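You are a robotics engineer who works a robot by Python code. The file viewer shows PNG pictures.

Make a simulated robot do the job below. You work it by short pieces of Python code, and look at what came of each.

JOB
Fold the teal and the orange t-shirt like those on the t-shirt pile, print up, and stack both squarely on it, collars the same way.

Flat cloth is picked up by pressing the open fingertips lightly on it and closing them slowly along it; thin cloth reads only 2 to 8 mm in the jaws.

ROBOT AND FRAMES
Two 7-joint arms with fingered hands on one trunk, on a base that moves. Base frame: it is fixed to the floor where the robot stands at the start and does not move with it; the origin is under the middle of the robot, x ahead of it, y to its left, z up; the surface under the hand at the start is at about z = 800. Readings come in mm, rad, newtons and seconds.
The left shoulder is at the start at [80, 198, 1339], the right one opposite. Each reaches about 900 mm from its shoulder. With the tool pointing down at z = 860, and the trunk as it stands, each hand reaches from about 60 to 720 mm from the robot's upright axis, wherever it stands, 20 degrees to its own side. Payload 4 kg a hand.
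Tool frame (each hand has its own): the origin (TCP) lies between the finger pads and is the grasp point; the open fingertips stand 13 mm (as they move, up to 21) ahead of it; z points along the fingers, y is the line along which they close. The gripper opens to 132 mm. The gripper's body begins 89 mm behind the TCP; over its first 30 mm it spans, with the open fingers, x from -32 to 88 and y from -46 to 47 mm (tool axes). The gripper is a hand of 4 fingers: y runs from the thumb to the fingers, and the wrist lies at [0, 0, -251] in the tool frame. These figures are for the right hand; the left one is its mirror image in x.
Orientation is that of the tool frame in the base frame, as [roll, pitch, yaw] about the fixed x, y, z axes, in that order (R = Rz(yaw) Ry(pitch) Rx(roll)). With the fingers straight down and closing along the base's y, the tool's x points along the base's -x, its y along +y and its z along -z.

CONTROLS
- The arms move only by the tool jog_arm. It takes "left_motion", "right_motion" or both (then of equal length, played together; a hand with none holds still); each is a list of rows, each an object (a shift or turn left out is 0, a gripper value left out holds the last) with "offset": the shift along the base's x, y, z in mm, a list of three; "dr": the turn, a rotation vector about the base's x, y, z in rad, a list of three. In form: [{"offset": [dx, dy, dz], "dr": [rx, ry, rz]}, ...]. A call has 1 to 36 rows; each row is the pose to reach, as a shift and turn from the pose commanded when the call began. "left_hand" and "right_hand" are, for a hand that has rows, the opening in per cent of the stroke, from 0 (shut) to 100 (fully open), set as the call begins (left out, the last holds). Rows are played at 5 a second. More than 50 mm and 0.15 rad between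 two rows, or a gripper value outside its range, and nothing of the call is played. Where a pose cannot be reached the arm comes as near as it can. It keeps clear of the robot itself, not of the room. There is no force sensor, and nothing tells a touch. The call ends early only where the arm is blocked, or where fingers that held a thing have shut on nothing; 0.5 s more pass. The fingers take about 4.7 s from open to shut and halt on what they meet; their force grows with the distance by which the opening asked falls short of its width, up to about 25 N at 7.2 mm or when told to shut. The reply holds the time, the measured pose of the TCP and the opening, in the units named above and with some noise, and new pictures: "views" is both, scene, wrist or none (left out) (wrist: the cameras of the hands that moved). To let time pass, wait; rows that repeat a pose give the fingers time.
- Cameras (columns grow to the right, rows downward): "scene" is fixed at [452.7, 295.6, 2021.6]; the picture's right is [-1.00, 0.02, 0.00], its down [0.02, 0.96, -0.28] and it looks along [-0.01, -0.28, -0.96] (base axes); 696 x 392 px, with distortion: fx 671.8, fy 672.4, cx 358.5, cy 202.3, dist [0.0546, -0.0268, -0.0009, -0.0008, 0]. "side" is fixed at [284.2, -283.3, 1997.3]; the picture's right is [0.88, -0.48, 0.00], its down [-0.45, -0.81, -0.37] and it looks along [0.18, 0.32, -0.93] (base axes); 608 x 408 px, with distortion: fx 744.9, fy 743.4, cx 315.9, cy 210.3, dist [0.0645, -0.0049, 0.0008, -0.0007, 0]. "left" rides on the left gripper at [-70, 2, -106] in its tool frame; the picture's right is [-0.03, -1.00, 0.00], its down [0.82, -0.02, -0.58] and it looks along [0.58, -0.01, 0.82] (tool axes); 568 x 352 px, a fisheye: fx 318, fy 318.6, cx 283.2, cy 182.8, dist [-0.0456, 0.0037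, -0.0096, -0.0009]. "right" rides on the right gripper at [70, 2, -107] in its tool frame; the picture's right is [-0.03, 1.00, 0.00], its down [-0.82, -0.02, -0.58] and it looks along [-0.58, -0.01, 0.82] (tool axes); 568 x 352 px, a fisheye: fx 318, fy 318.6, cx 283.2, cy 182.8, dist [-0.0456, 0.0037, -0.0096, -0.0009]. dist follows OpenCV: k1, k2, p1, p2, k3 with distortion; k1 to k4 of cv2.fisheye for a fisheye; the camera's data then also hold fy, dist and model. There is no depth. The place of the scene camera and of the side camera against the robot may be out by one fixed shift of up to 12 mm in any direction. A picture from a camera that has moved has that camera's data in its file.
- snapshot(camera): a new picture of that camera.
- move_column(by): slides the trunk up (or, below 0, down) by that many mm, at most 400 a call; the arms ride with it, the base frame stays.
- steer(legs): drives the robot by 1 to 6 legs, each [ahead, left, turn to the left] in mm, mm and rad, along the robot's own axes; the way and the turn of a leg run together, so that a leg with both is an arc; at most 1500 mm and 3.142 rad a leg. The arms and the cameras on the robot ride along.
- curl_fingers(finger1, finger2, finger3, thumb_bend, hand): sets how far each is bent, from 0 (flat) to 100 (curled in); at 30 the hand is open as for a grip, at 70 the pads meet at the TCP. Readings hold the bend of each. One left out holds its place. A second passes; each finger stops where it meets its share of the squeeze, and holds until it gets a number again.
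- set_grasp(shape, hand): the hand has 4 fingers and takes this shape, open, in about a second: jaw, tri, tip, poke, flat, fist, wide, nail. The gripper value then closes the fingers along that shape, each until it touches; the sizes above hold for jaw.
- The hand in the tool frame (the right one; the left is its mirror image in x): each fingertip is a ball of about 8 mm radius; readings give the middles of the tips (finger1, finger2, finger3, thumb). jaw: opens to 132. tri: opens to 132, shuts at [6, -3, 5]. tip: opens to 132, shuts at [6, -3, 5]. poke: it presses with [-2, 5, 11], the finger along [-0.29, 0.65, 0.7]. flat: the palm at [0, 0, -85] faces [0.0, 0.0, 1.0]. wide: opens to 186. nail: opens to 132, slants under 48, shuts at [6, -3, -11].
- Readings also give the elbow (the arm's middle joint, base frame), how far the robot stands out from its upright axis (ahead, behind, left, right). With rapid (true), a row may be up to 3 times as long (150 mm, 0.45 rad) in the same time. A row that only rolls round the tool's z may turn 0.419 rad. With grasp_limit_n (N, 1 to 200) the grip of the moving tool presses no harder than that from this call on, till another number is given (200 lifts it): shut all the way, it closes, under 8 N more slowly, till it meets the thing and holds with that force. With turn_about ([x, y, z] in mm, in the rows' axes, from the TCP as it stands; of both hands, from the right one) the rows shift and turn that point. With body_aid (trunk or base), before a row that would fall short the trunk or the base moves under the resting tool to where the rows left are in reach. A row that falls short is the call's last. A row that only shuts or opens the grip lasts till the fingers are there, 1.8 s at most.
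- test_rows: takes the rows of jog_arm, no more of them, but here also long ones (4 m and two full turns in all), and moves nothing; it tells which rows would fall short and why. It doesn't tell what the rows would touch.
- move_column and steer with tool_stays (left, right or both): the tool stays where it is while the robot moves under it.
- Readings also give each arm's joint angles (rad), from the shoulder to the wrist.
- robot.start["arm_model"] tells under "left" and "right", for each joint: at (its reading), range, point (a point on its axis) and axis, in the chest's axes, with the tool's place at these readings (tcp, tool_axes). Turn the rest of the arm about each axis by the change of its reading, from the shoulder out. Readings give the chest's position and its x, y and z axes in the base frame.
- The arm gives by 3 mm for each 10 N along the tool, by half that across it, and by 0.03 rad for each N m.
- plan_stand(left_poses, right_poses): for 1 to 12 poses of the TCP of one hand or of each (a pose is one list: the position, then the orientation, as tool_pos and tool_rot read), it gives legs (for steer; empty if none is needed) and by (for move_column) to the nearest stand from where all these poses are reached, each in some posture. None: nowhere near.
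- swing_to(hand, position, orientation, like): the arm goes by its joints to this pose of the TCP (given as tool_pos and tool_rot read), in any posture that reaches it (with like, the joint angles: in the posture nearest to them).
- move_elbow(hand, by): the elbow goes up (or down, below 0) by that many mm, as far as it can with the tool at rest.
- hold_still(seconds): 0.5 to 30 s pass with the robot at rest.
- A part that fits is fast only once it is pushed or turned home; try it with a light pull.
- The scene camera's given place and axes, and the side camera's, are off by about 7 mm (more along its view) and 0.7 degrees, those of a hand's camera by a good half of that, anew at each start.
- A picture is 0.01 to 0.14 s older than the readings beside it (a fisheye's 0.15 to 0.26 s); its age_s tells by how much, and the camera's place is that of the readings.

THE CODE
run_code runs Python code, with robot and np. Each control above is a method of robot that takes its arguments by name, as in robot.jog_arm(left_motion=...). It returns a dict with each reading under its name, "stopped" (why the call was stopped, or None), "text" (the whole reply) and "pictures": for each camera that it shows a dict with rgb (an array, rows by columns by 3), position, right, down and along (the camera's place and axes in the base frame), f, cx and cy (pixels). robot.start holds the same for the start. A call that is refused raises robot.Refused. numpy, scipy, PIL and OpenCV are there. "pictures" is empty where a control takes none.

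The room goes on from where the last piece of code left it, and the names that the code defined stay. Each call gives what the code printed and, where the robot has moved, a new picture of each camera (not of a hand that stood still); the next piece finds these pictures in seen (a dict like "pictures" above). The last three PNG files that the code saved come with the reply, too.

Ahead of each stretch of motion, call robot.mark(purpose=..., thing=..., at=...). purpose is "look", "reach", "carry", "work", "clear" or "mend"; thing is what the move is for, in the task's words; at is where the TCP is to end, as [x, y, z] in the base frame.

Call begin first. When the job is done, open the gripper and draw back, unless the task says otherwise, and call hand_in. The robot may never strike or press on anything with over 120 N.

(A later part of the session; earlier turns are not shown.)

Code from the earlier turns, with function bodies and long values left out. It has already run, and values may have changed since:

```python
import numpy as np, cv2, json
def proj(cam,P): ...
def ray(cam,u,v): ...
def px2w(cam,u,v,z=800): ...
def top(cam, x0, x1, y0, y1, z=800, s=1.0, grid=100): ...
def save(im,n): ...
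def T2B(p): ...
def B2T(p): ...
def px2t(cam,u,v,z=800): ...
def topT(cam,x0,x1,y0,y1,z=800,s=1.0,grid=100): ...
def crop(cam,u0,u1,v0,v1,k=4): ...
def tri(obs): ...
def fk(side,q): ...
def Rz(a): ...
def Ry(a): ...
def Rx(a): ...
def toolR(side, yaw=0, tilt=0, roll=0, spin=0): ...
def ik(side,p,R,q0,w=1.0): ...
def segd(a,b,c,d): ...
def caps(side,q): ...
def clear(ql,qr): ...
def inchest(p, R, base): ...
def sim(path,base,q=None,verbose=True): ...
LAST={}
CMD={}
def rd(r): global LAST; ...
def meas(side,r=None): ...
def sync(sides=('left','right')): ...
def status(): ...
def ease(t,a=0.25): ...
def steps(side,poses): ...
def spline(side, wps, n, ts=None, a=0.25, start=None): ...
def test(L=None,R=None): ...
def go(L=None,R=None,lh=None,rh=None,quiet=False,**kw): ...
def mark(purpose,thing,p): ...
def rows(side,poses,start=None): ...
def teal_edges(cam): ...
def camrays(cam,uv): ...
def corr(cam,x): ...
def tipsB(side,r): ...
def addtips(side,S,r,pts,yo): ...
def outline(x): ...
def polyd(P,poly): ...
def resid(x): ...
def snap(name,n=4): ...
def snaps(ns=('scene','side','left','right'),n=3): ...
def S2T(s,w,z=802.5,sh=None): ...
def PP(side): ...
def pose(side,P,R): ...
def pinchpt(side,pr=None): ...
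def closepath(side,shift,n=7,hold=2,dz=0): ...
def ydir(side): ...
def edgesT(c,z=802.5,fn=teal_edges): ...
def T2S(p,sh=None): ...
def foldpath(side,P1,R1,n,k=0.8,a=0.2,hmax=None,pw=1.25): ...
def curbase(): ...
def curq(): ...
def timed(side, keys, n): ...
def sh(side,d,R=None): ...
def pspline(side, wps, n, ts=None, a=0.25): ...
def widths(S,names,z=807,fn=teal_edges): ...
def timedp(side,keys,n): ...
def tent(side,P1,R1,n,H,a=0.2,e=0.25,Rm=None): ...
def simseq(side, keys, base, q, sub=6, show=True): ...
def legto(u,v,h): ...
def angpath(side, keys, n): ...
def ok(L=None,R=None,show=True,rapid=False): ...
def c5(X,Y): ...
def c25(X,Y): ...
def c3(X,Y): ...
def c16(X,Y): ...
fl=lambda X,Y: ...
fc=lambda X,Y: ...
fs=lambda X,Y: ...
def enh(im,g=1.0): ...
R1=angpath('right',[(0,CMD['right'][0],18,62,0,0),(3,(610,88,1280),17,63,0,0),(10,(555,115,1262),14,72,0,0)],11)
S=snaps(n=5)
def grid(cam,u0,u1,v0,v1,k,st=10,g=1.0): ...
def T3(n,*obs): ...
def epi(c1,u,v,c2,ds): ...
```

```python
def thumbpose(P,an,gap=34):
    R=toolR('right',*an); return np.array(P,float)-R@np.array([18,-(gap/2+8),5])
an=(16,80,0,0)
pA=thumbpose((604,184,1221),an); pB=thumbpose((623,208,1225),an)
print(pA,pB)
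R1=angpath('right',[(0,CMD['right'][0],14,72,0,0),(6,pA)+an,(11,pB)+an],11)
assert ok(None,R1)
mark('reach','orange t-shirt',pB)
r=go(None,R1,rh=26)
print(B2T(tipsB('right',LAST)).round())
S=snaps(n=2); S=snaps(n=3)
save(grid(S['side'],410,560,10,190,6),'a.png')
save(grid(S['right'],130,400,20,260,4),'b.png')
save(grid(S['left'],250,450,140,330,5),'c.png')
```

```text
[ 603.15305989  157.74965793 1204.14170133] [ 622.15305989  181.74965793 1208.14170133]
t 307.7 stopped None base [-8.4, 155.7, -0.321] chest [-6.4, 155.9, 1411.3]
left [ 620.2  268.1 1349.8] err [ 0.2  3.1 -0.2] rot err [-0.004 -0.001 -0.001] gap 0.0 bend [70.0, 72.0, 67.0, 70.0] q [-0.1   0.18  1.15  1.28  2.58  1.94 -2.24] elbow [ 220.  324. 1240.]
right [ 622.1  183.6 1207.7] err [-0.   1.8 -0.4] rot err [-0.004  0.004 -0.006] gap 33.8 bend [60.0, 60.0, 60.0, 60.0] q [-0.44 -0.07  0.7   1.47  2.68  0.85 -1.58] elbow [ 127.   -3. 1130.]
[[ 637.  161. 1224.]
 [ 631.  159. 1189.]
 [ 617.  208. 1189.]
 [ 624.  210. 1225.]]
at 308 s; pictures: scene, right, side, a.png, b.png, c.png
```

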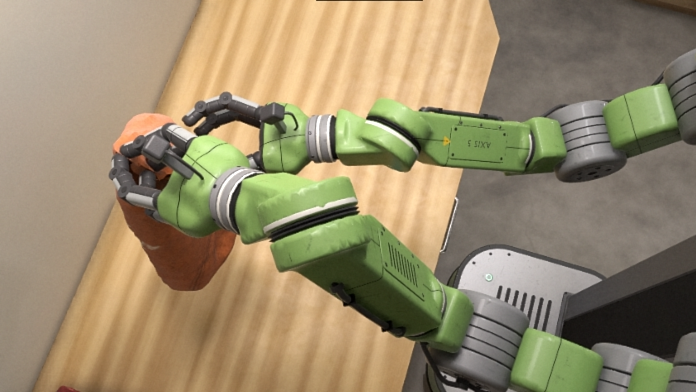

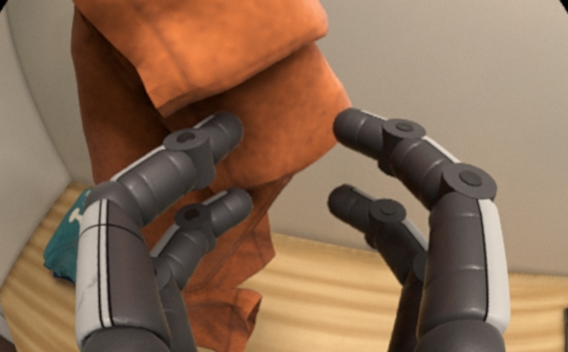

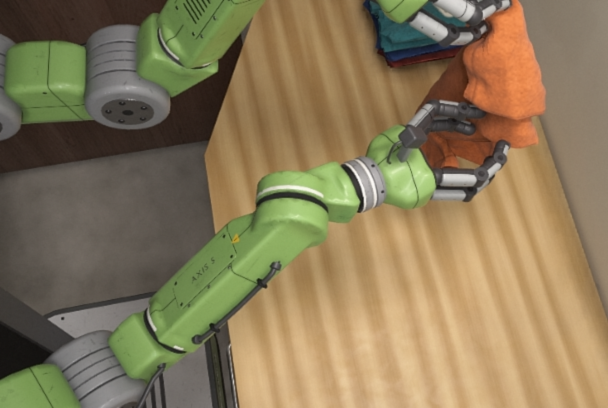

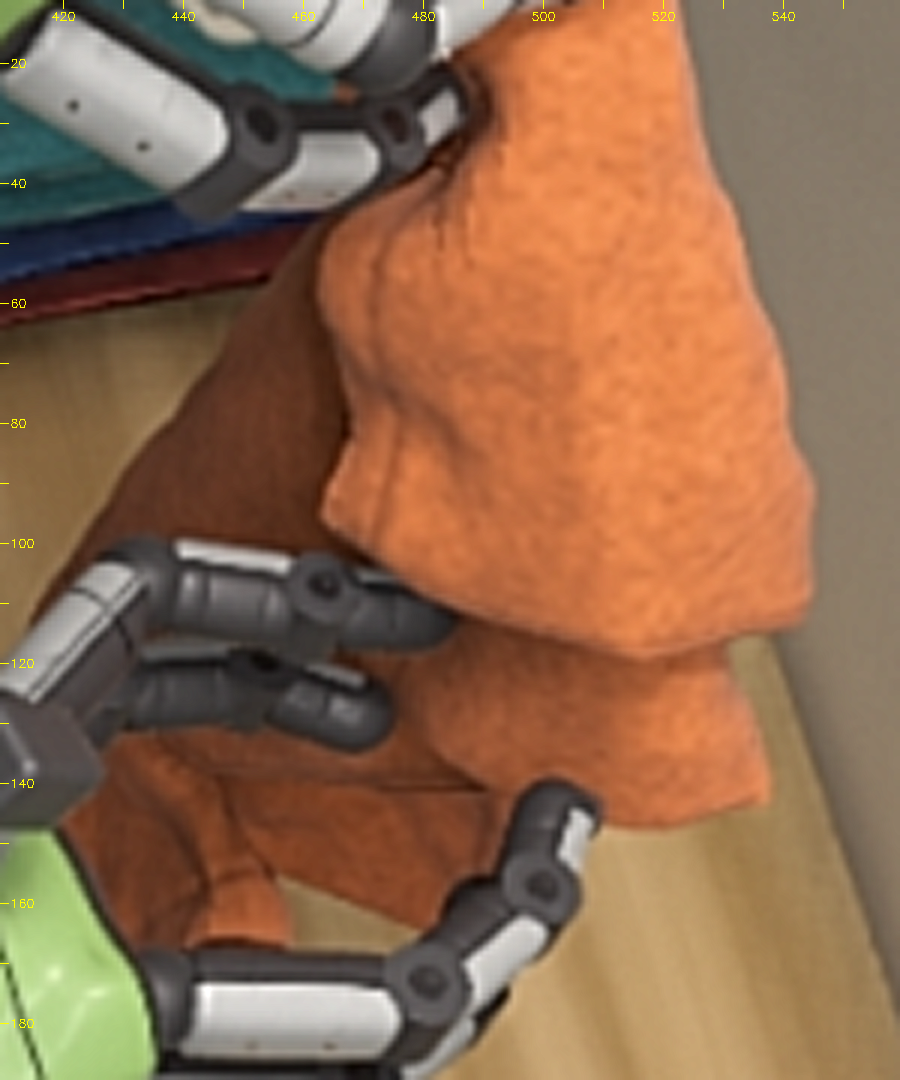

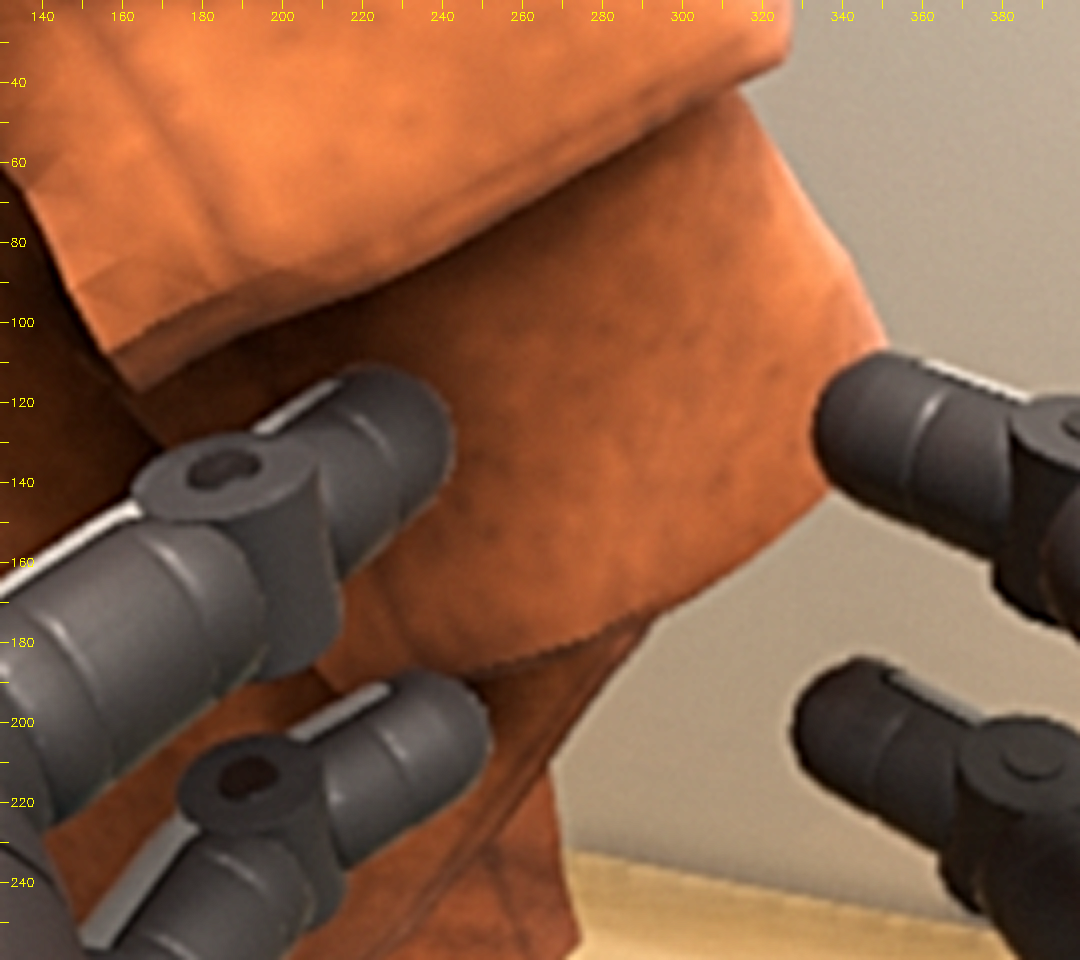

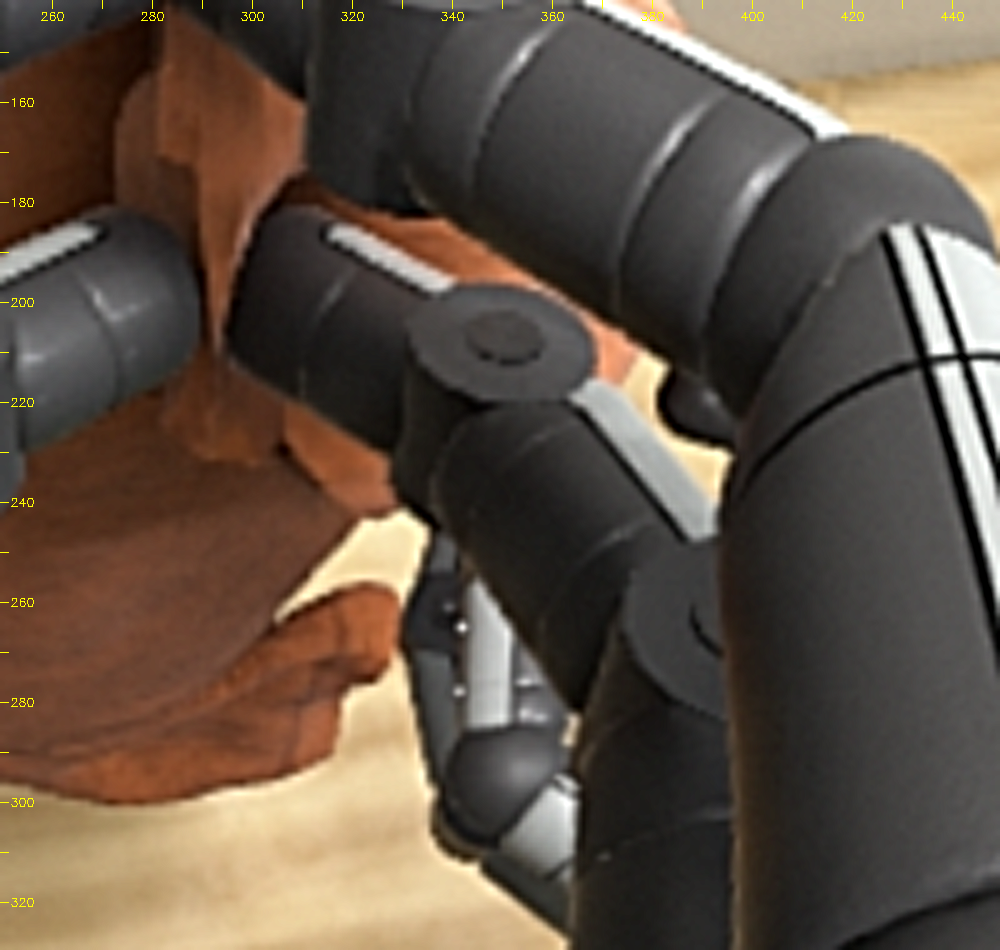

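```python
T3('corner',('side',463,96),('right',157,108))
T3('stitch end',('side',471,102),('right',186,91))
T3('2nd far',('side',537,143),('right',353,112))
T3('2nd seam x body seam',('side',490,141),('right',290,173))
print('2nd stitch end'); epi('right',233,189,'side',np.arange(110,200,10))
print('2nd hem'); epi('right',168,130,'side',np.arange(100,190,10))
print('edge'); epi('right',225,91,'side',np.arange(100,150,6))
```

```text
corner [ 602.  222. 1247.] [array([0.6, 0.6]), array([-2.9,  0.1])]
stitch end [ 607.  212. 1251.] [array([-0. , -0.1]), array([0.3, 0. ])]
2nd far [ 683.  165. 1204.] [array([-0.3,  1.8]), array([-3. , -2.7])]
2nd seam x body seam [ 634.  185. 1196.] [array([ 0.1, -0.9]), array([1.9, 1.5])]
2nd stitch end
   [ 600.  197. 1217.] [463.4 127.5]
   [ 607.  201. 1210.] [466.6 126.9]
   [ 613.  204. 1203.] [469.7 126.3]
   [ 619.  208. 1196.] [472.8 125.7]
   [ 625.  211. 1189.] [475.8 125.1]
   [ 631.  215. 1182.] [478.7 124.6]
   [ 637.  218. 1175.] [481.6 124. ]
   [ 643.  222. 1168.] [484.5 123.4]
   [ 649.  225. 1161.] [487.3 122.9]
2nd hem
   [ 597.  215. 1243.] [460.6 104.7]
   [ 603.  220. 1237.] [463.9 101.9]
   [ 610.  226. 1232.] [467.2  99.2]
   [ 616.  231. 1227.] [470.4  96.5]
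   [ 623.  237. 1221.] [473.6  93.9]
   [ 629.  243. 1216.] [476.7  91.3]
   [ 635.  248. 1211.] [479.8  88.7]
   [ 642.  254. 1205.] [482.8  86.2]
   [ 648.  259. 1200.] [485.7  83.7]
edge
   [ 612.  200. 1249.] [477.2 110.4]
   [ 616.  203. 1246.] [480.1 109.1]
   [ 621.  205. 1244.] [483.1 107.7]
   [ 626.  208. 1241.] [486.  106.3]
   [ 630.  210. 1238.] [488.8 105. ]
   [ 635.  213. 1235.] [491.7 103.7]
   [ 640.  215. 1233.] [494.5 102.4]
   [ 644.  218. 1230.] [497.3 101.1]
   [ 649.  220. 1227.] [500.1  99.8]
at 308 s; pictures: none, as the robot has not moved
```

```python
an=(14,80,0,0)
pA=thumbpose((622,226,1231),an); pB=thumbpose((620,232,1248),an); pC=thumbpose((618,230,1265),an)
R1=angpath('right',[(0,CMD['right'][0],16,80,0,0),(3,pA)+an,(6,pB)+an,(9,pC)+an],9)
assert ok(None,R1)
mark('reach','orange t-shirt',pC)
r=go(None,R1)
print(B2T(tipsB('right',LAST)).round())
S=snaps(n=2); S=snaps(n=3)
save(grid(S['side'],410,560,10,190,6),'a.png')
save(grid(S['right'],130,400,20,260,4),'b.png')
save(grid(S['left'],250,450,140,330,5),'c.png')
```

```text
t 310.5 stopped None base [-8.4, 155.7, -0.321] chest [-6.2, 156.0, 1411.3]
left [ 620.4  268.3 1349.7] err [ 0.4  3.3 -0.3] rot err [-0.004 -0.001 -0.001] gap 0.0 bend [70.0, 72.0, 67.0, 70.0] q [-0.1   0.18  1.15  1.28  2.58  1.94 -2.24] elbow [ 220.  324. 1240.]
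right [ 616.1  205.2 1248.2] err [-0.1  1.4  0.1] rot err [-0.001  0.001 -0.   ] gap 33.8 bend [60.0, 60.0, 60.0, 60.0] q [-0.51 -0.03  0.76  1.47  2.52  0.98 -1.54] elbow [ 139.   14. 1143.]
[[ 630.  182. 1265.]
 [ 624.  181. 1229.]
 [ 611.  230. 1230.]
 [ 618.  232. 1265.]]
at 311 s; pictures: scene, right, side, a.png, b.png, c.png
```

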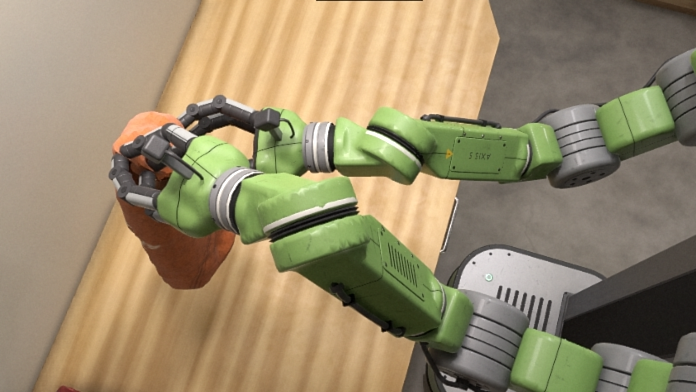

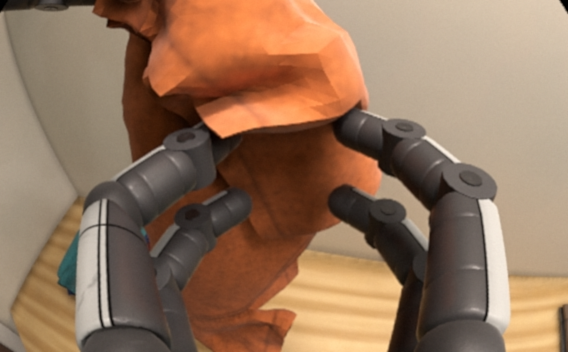

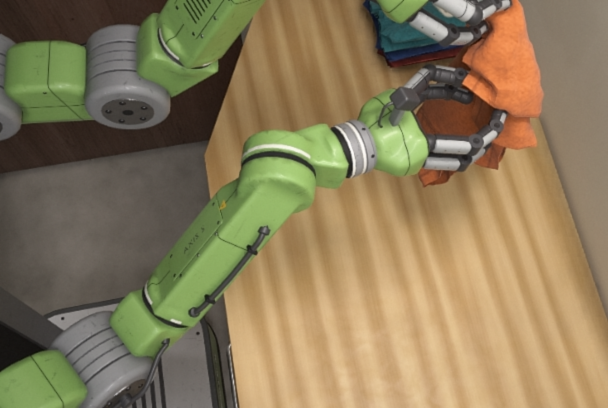

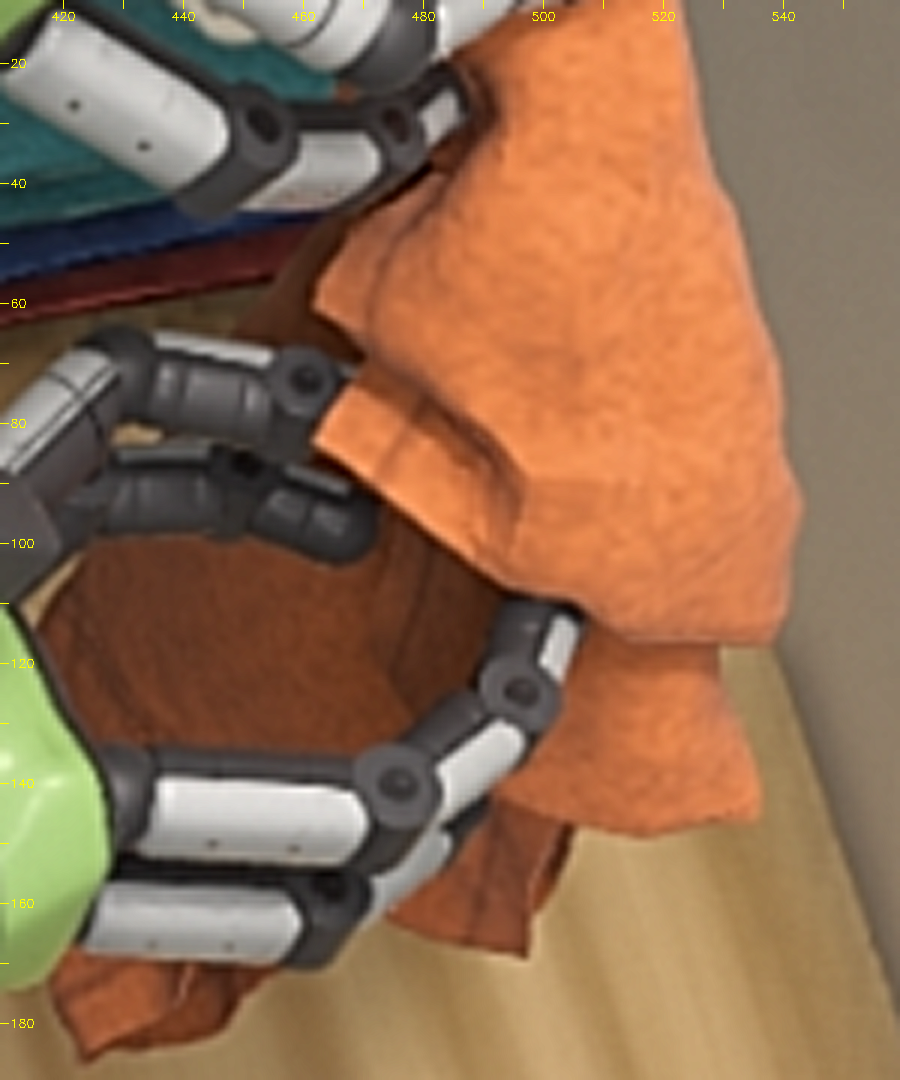

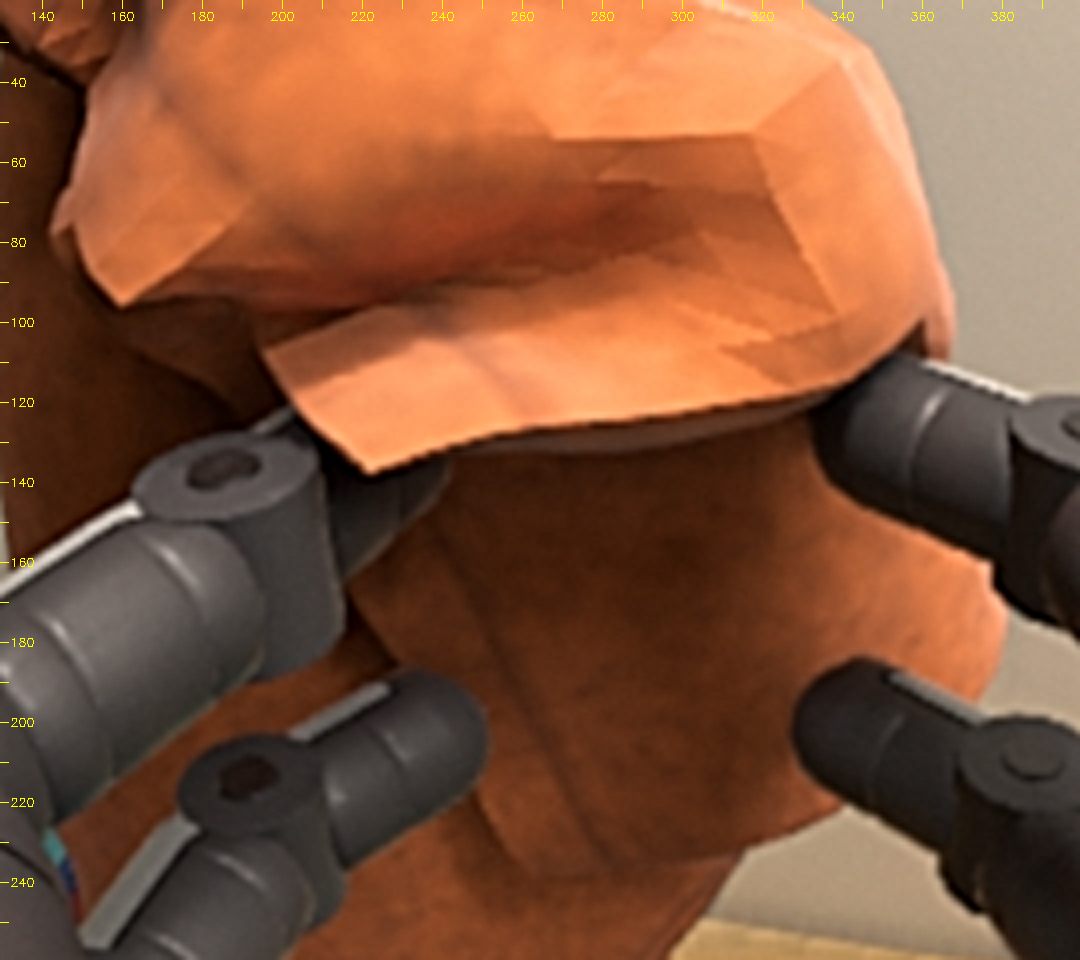

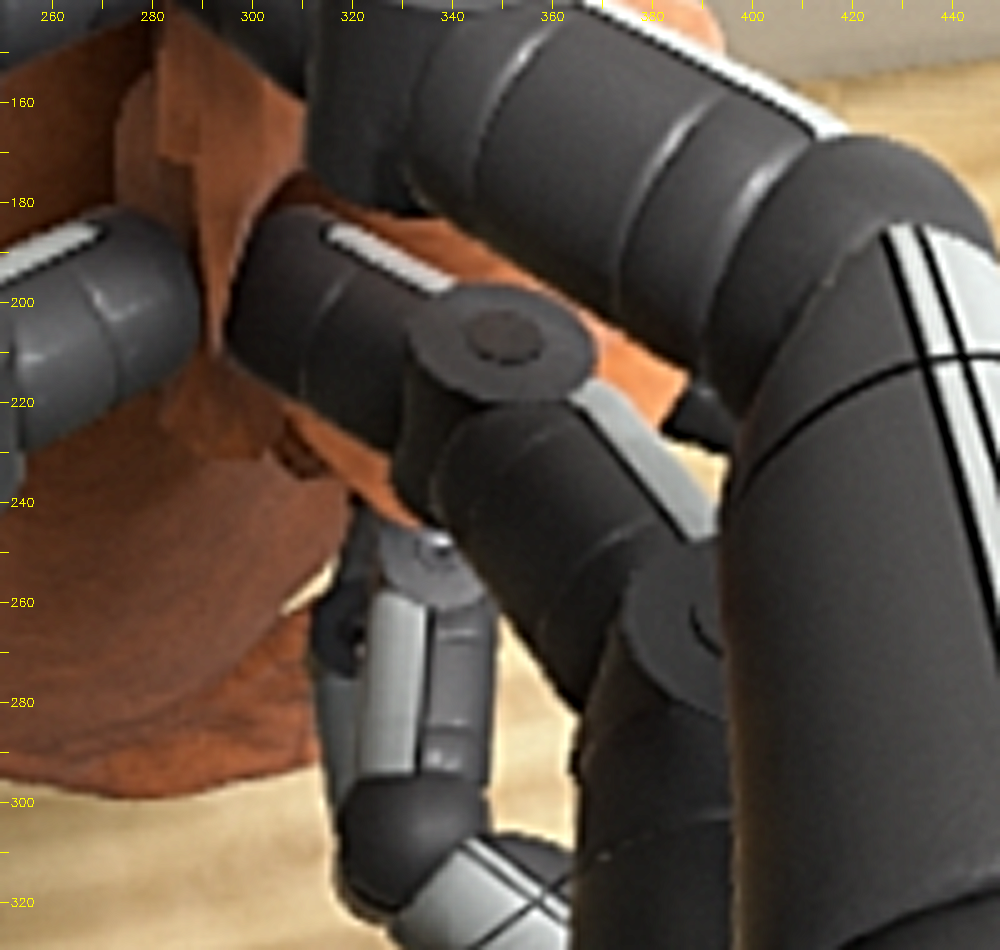

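```python
T3('corner',('side',462,83),('right',222,137))
T3('stitch end',('side',472,91),('right',261,127))
T3('hem kink',('side',468,73),('right',195,107))
T3('bulge',('side',497,89),('right',317,52))
T3('hem bend',('side',462,60),('right',159,96))
# opening 26 -> 46 %: 26 mm more, about 28 mm/s
keys=[(0,CMD['right'][0],14,80,0,0)]
for row,P,an,g in [(5,(618,230,1263),(11,80,0,-3),60),(10,(617,227,1258),(10,80,0,-25),60)]:
    keys.append((row,thumbpose(P,an,g))+an)
R1=angpath('right',keys,10)
assert ok(None,R1)
mark('reach','orange t-shirt',R1[-1][0])
r=go(None,R1,rh=46)
print(B2T(tipsB('right',LAST)).round())
S=snaps(n=2); S=snaps(n=3)
save(grid(S['side'],410,560,10,190,6),'a.png')
save(grid(S['right'],110,420,0,260,4),'b.png')
```

```text
corner [ 593.  220. 1282.] [array([0.2, 0.6]), array([-2.1, -0.9])]
stitch end [ 602.  210. 1280.] [array([-0. , -0.2]), array([0.7, 0.4])]
hem kink [ 601.  230. 1286.] [array([-0.4, -0.7]), array([2.7, 0.6])]
bulge [ 622.  197. 1298.] [array([0. , 0.3]), array([-0.7, -0.5])]
hem bend [ 597.  242. 1292.] [array([0.5, 0.6]), array([-2.6, -0.2])]
t 313.3 stopped None base [-8.4, 155.7, -0.321] chest [-6.2, 155.9, 1411.3]
left [ 620.4  268.3 1349.7] err [ 0.4  3.3 -0.3] rot err [-0.004 -0.001 -0.001] gap 0.0 bend [70.0, 72.0, 67.0, 70.0] q [-0.1   0.18  1.15  1.28  2.58  1.94 -2.24] elbow [ 220.  324. 1240.]
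right [ 619.3  186.3 1258.9] err [-0.1  1.6  0.3] rot err [-0.003  0.    -0.001] gap 59.9 bend [52.0, 52.0, 52.0, 52.0] q [-0.51 -0.05  0.83  1.43  2.43  1.02 -1.93] elbow [ 140.   14. 1150.]
[[ 634.  161. 1290.]
 [ 631.  145. 1257.]
 [ 614.  212. 1226.]
 [ 617.  229. 1258.]]
at 314 s; pictures: scene, right, side, a.png, b.png
```

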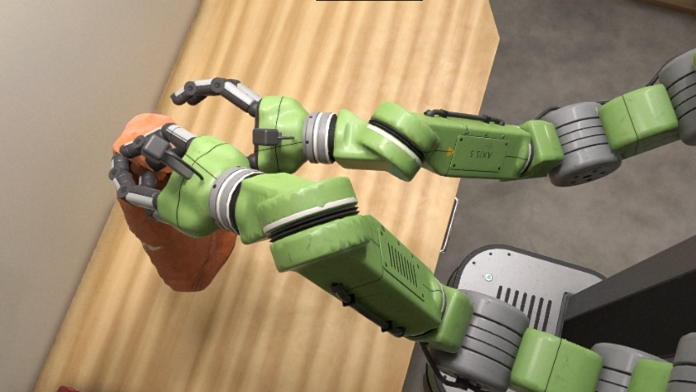

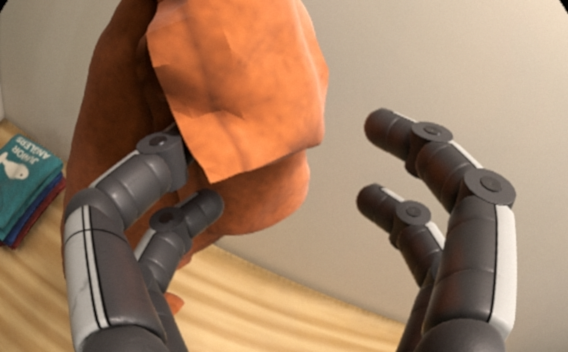

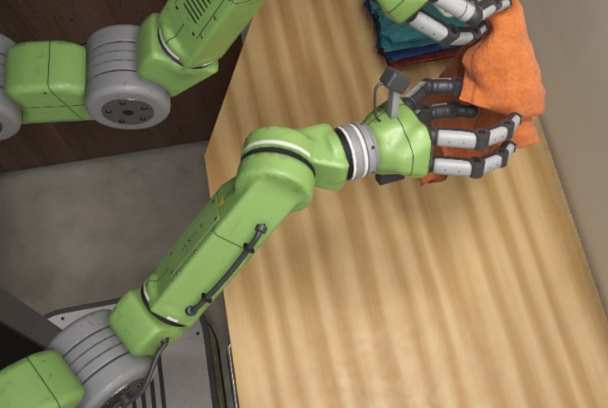

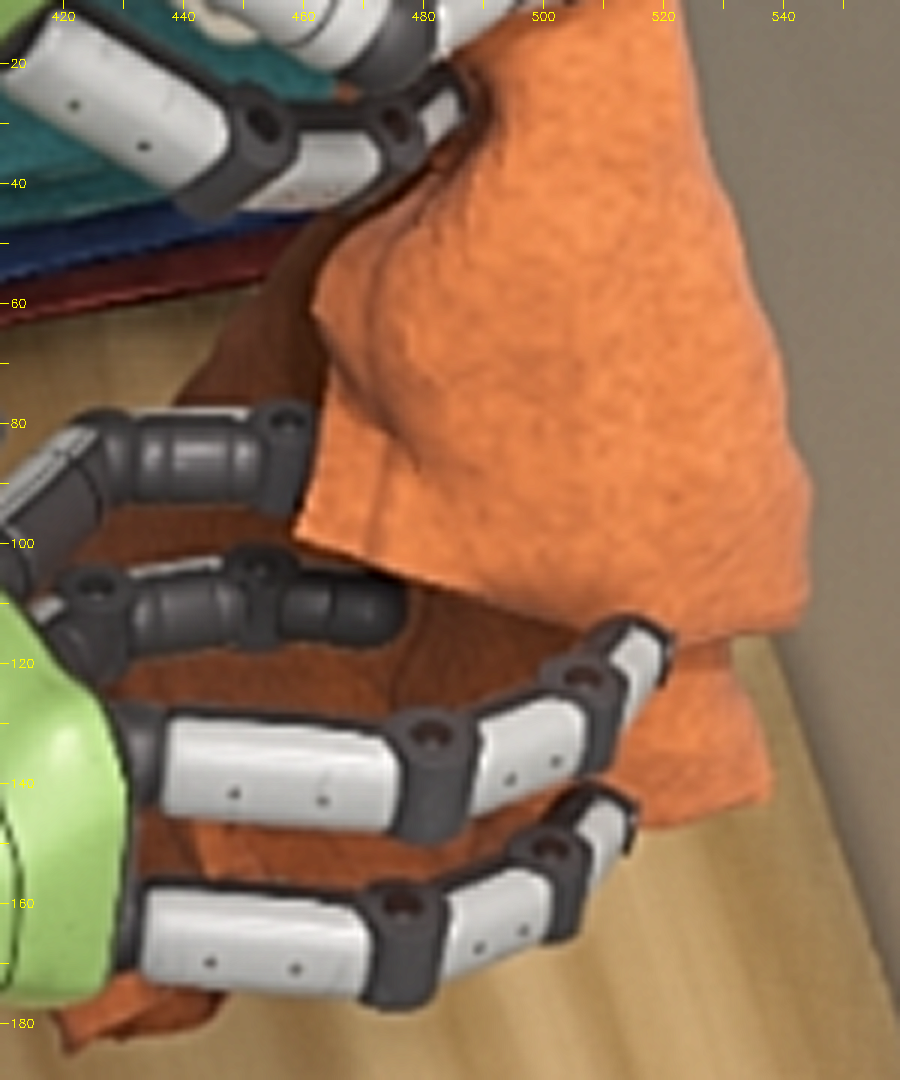

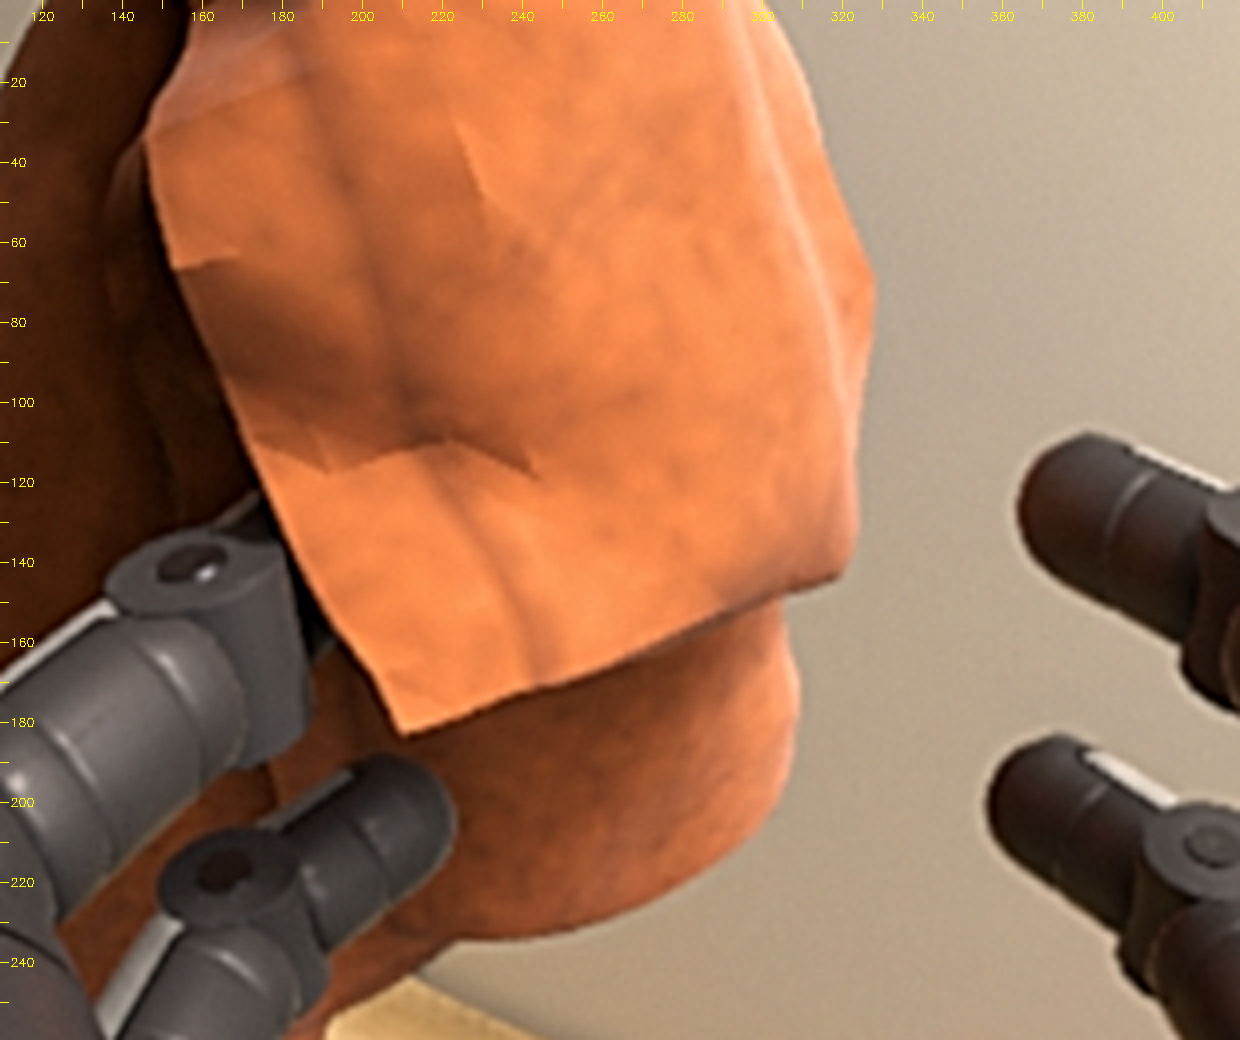

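```python
p,R=CMD['right']; sh=-R[:,1]*25+R[:,2]*(-1)
R1=closepath('right',sh,n=11,hold=2)
assert ok(None,R1)
mark('reach','orange t-shirt',R1[-1][0])
r=go(None,R1,rh=0)
print(B2T(tipsB('right',LAST)).round())
S=snaps(n=3)
save(grid(S['side'],410,560,10,190,6),'a.png')
save(grid(S['right'],110,420,0,260,4),'b.png')
```

```text
t 316.9 stopped None base [-8.4, 155.7, -0.321] chest [-6.2, 156.0, 1411.3]
left [ 620.5  268.3 1349.7] err [ 0.5  3.3 -0.3] rot err [-0.004 -0.001 -0.001] gap 0.0 bend [70.0, 72.0, 67.0, 70.0] q [-0.1   0.18  1.15  1.28  2.58  1.94 -2.24] elbow [ 220.  324. 1240.]
right [ 612.6  208.1 1248.6] err [-0.1  1.6  0.2] rot err [-0.002 -0.    -0.001] gap 0.0 bend [68.0, 71.0, 71.0, 70.0] q [-0.56 -0.04  0.81  1.41  2.36  1.01 -1.86] elbow [ 137.   21. 1148.]
[[ 624.  208. 1268.]
 [ 618.  196. 1234.]
 [ 616.  205. 1230.]
 [ 620.  222. 1262.]]
at 317 s; pictures: scene, right, side, a.png, b.png
```

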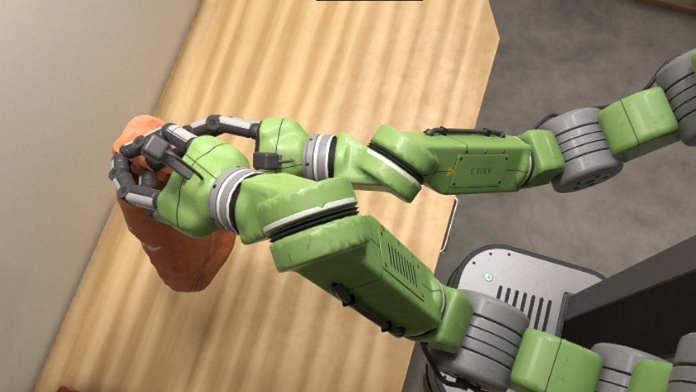

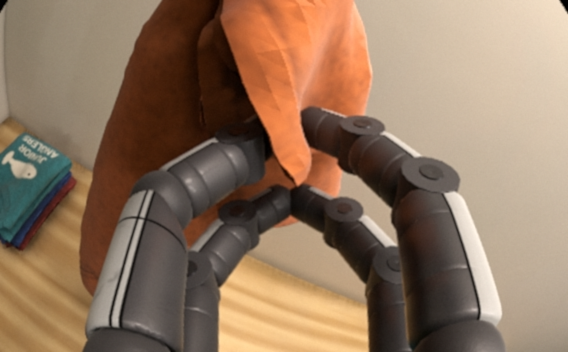

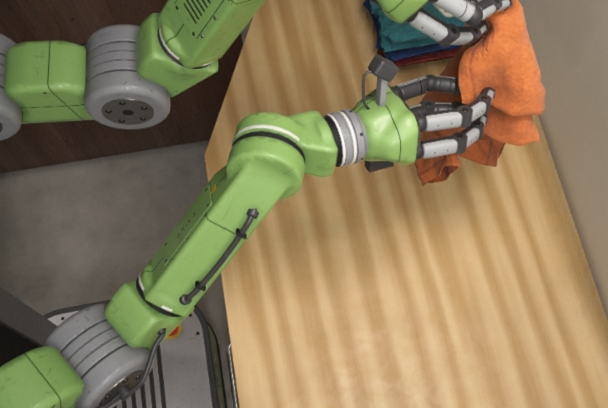

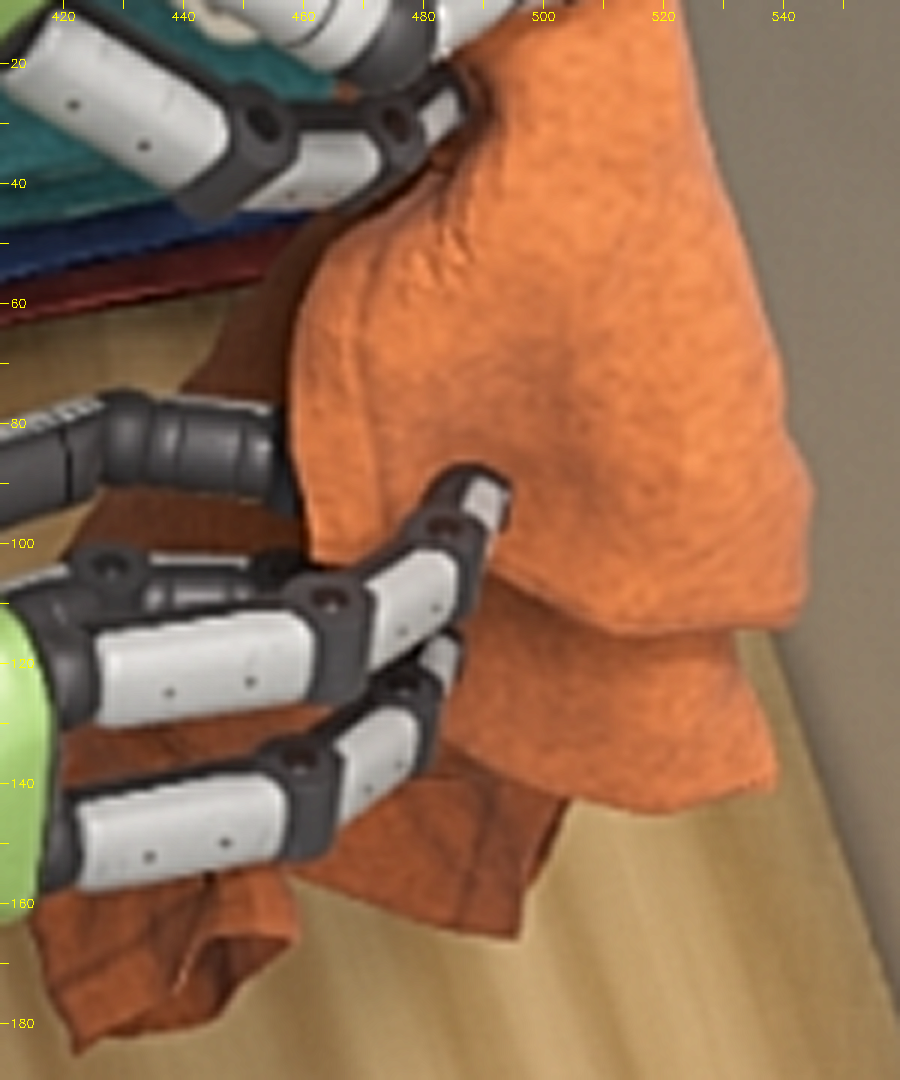

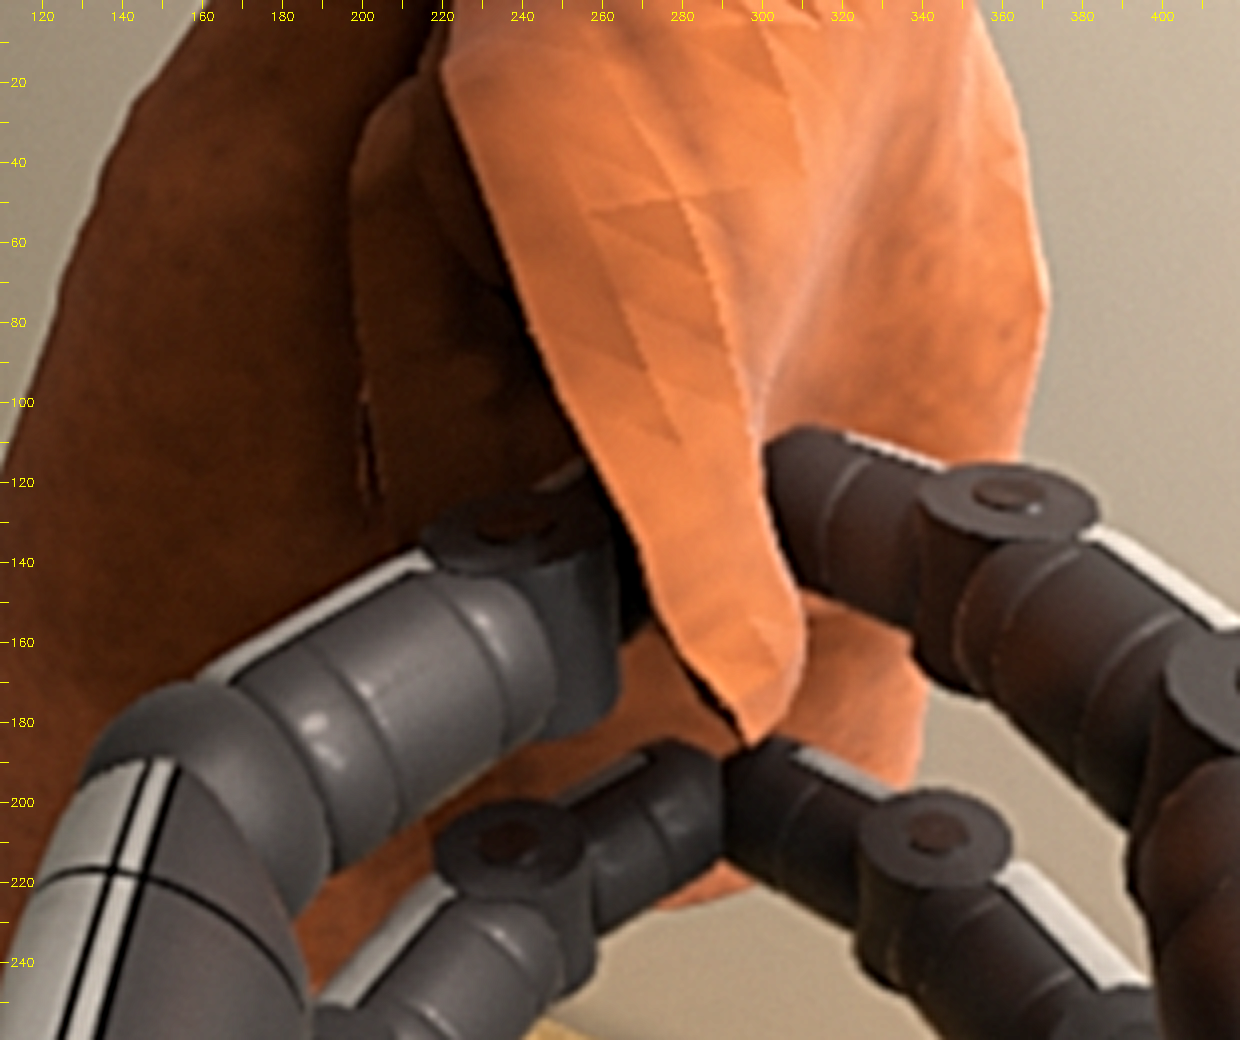

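```python
R1=angpath('right',[(0,CMD['right'][0],10,80,0,-25),(4,(613,185,1275),10,78,0,-18),(15,(615,130,1378),4,66,0,0)],22)
L1=angpath('left',[(0,CMD['left'][0],-10,58,0,0),(3,(618,268,1350),-10,58,0,0),(10,(570,325,1315),-10,60,0,0),(22,(500,275,1130),-10,66,0,0)],22)
assert ok(L1,R1)
mark('reach','orange t-shirt',L1[-1][0])
r=go(L1,R1,lh=42)
S=snaps(n=2); S=snaps(n=2); S=snaps(n=3)
save(np.hstack([enh(crop(S['side'],380,608,0,260,4)),enh(crop(S['scene'],60,280,0,260,4))]),'a.png')
save(np.vstack([crop(S['left'],0,568,0,352,2),crop(S['right'],0,568,0,352,2)]),'b.png')
```

```text
t 322.1 stopped None base [-8.4, 155.7, -0.321] chest [-6.9, 156.3, 1411.3]
left [ 500.5  278.  1129.8] err [ 0.5  3.  -0.2] rot err [0.001 0.004 0.004] gap 56.4 bend [53.0, 53.0, 53.0, 52.0] q [-0.11 -0.4   0.46  2.11  2.88  1.2  -1.96] elbow [1.000e+00 3.450e+02 1.091e+03]
right [ 615.1  131.6 1378.2] err [0.1 1.6 0.2] rot err [-0.002 -0.    -0.001] gap 0.0 bend [68.0, 71.0, 71.0, 70.0] q [-0.43  0.21  1.12  1.25  2.26  1.76 -1.92] elbow [ 209.   34. 1242.]
at 323 s; pictures: scene, right, left, side, a.png, b.png
```

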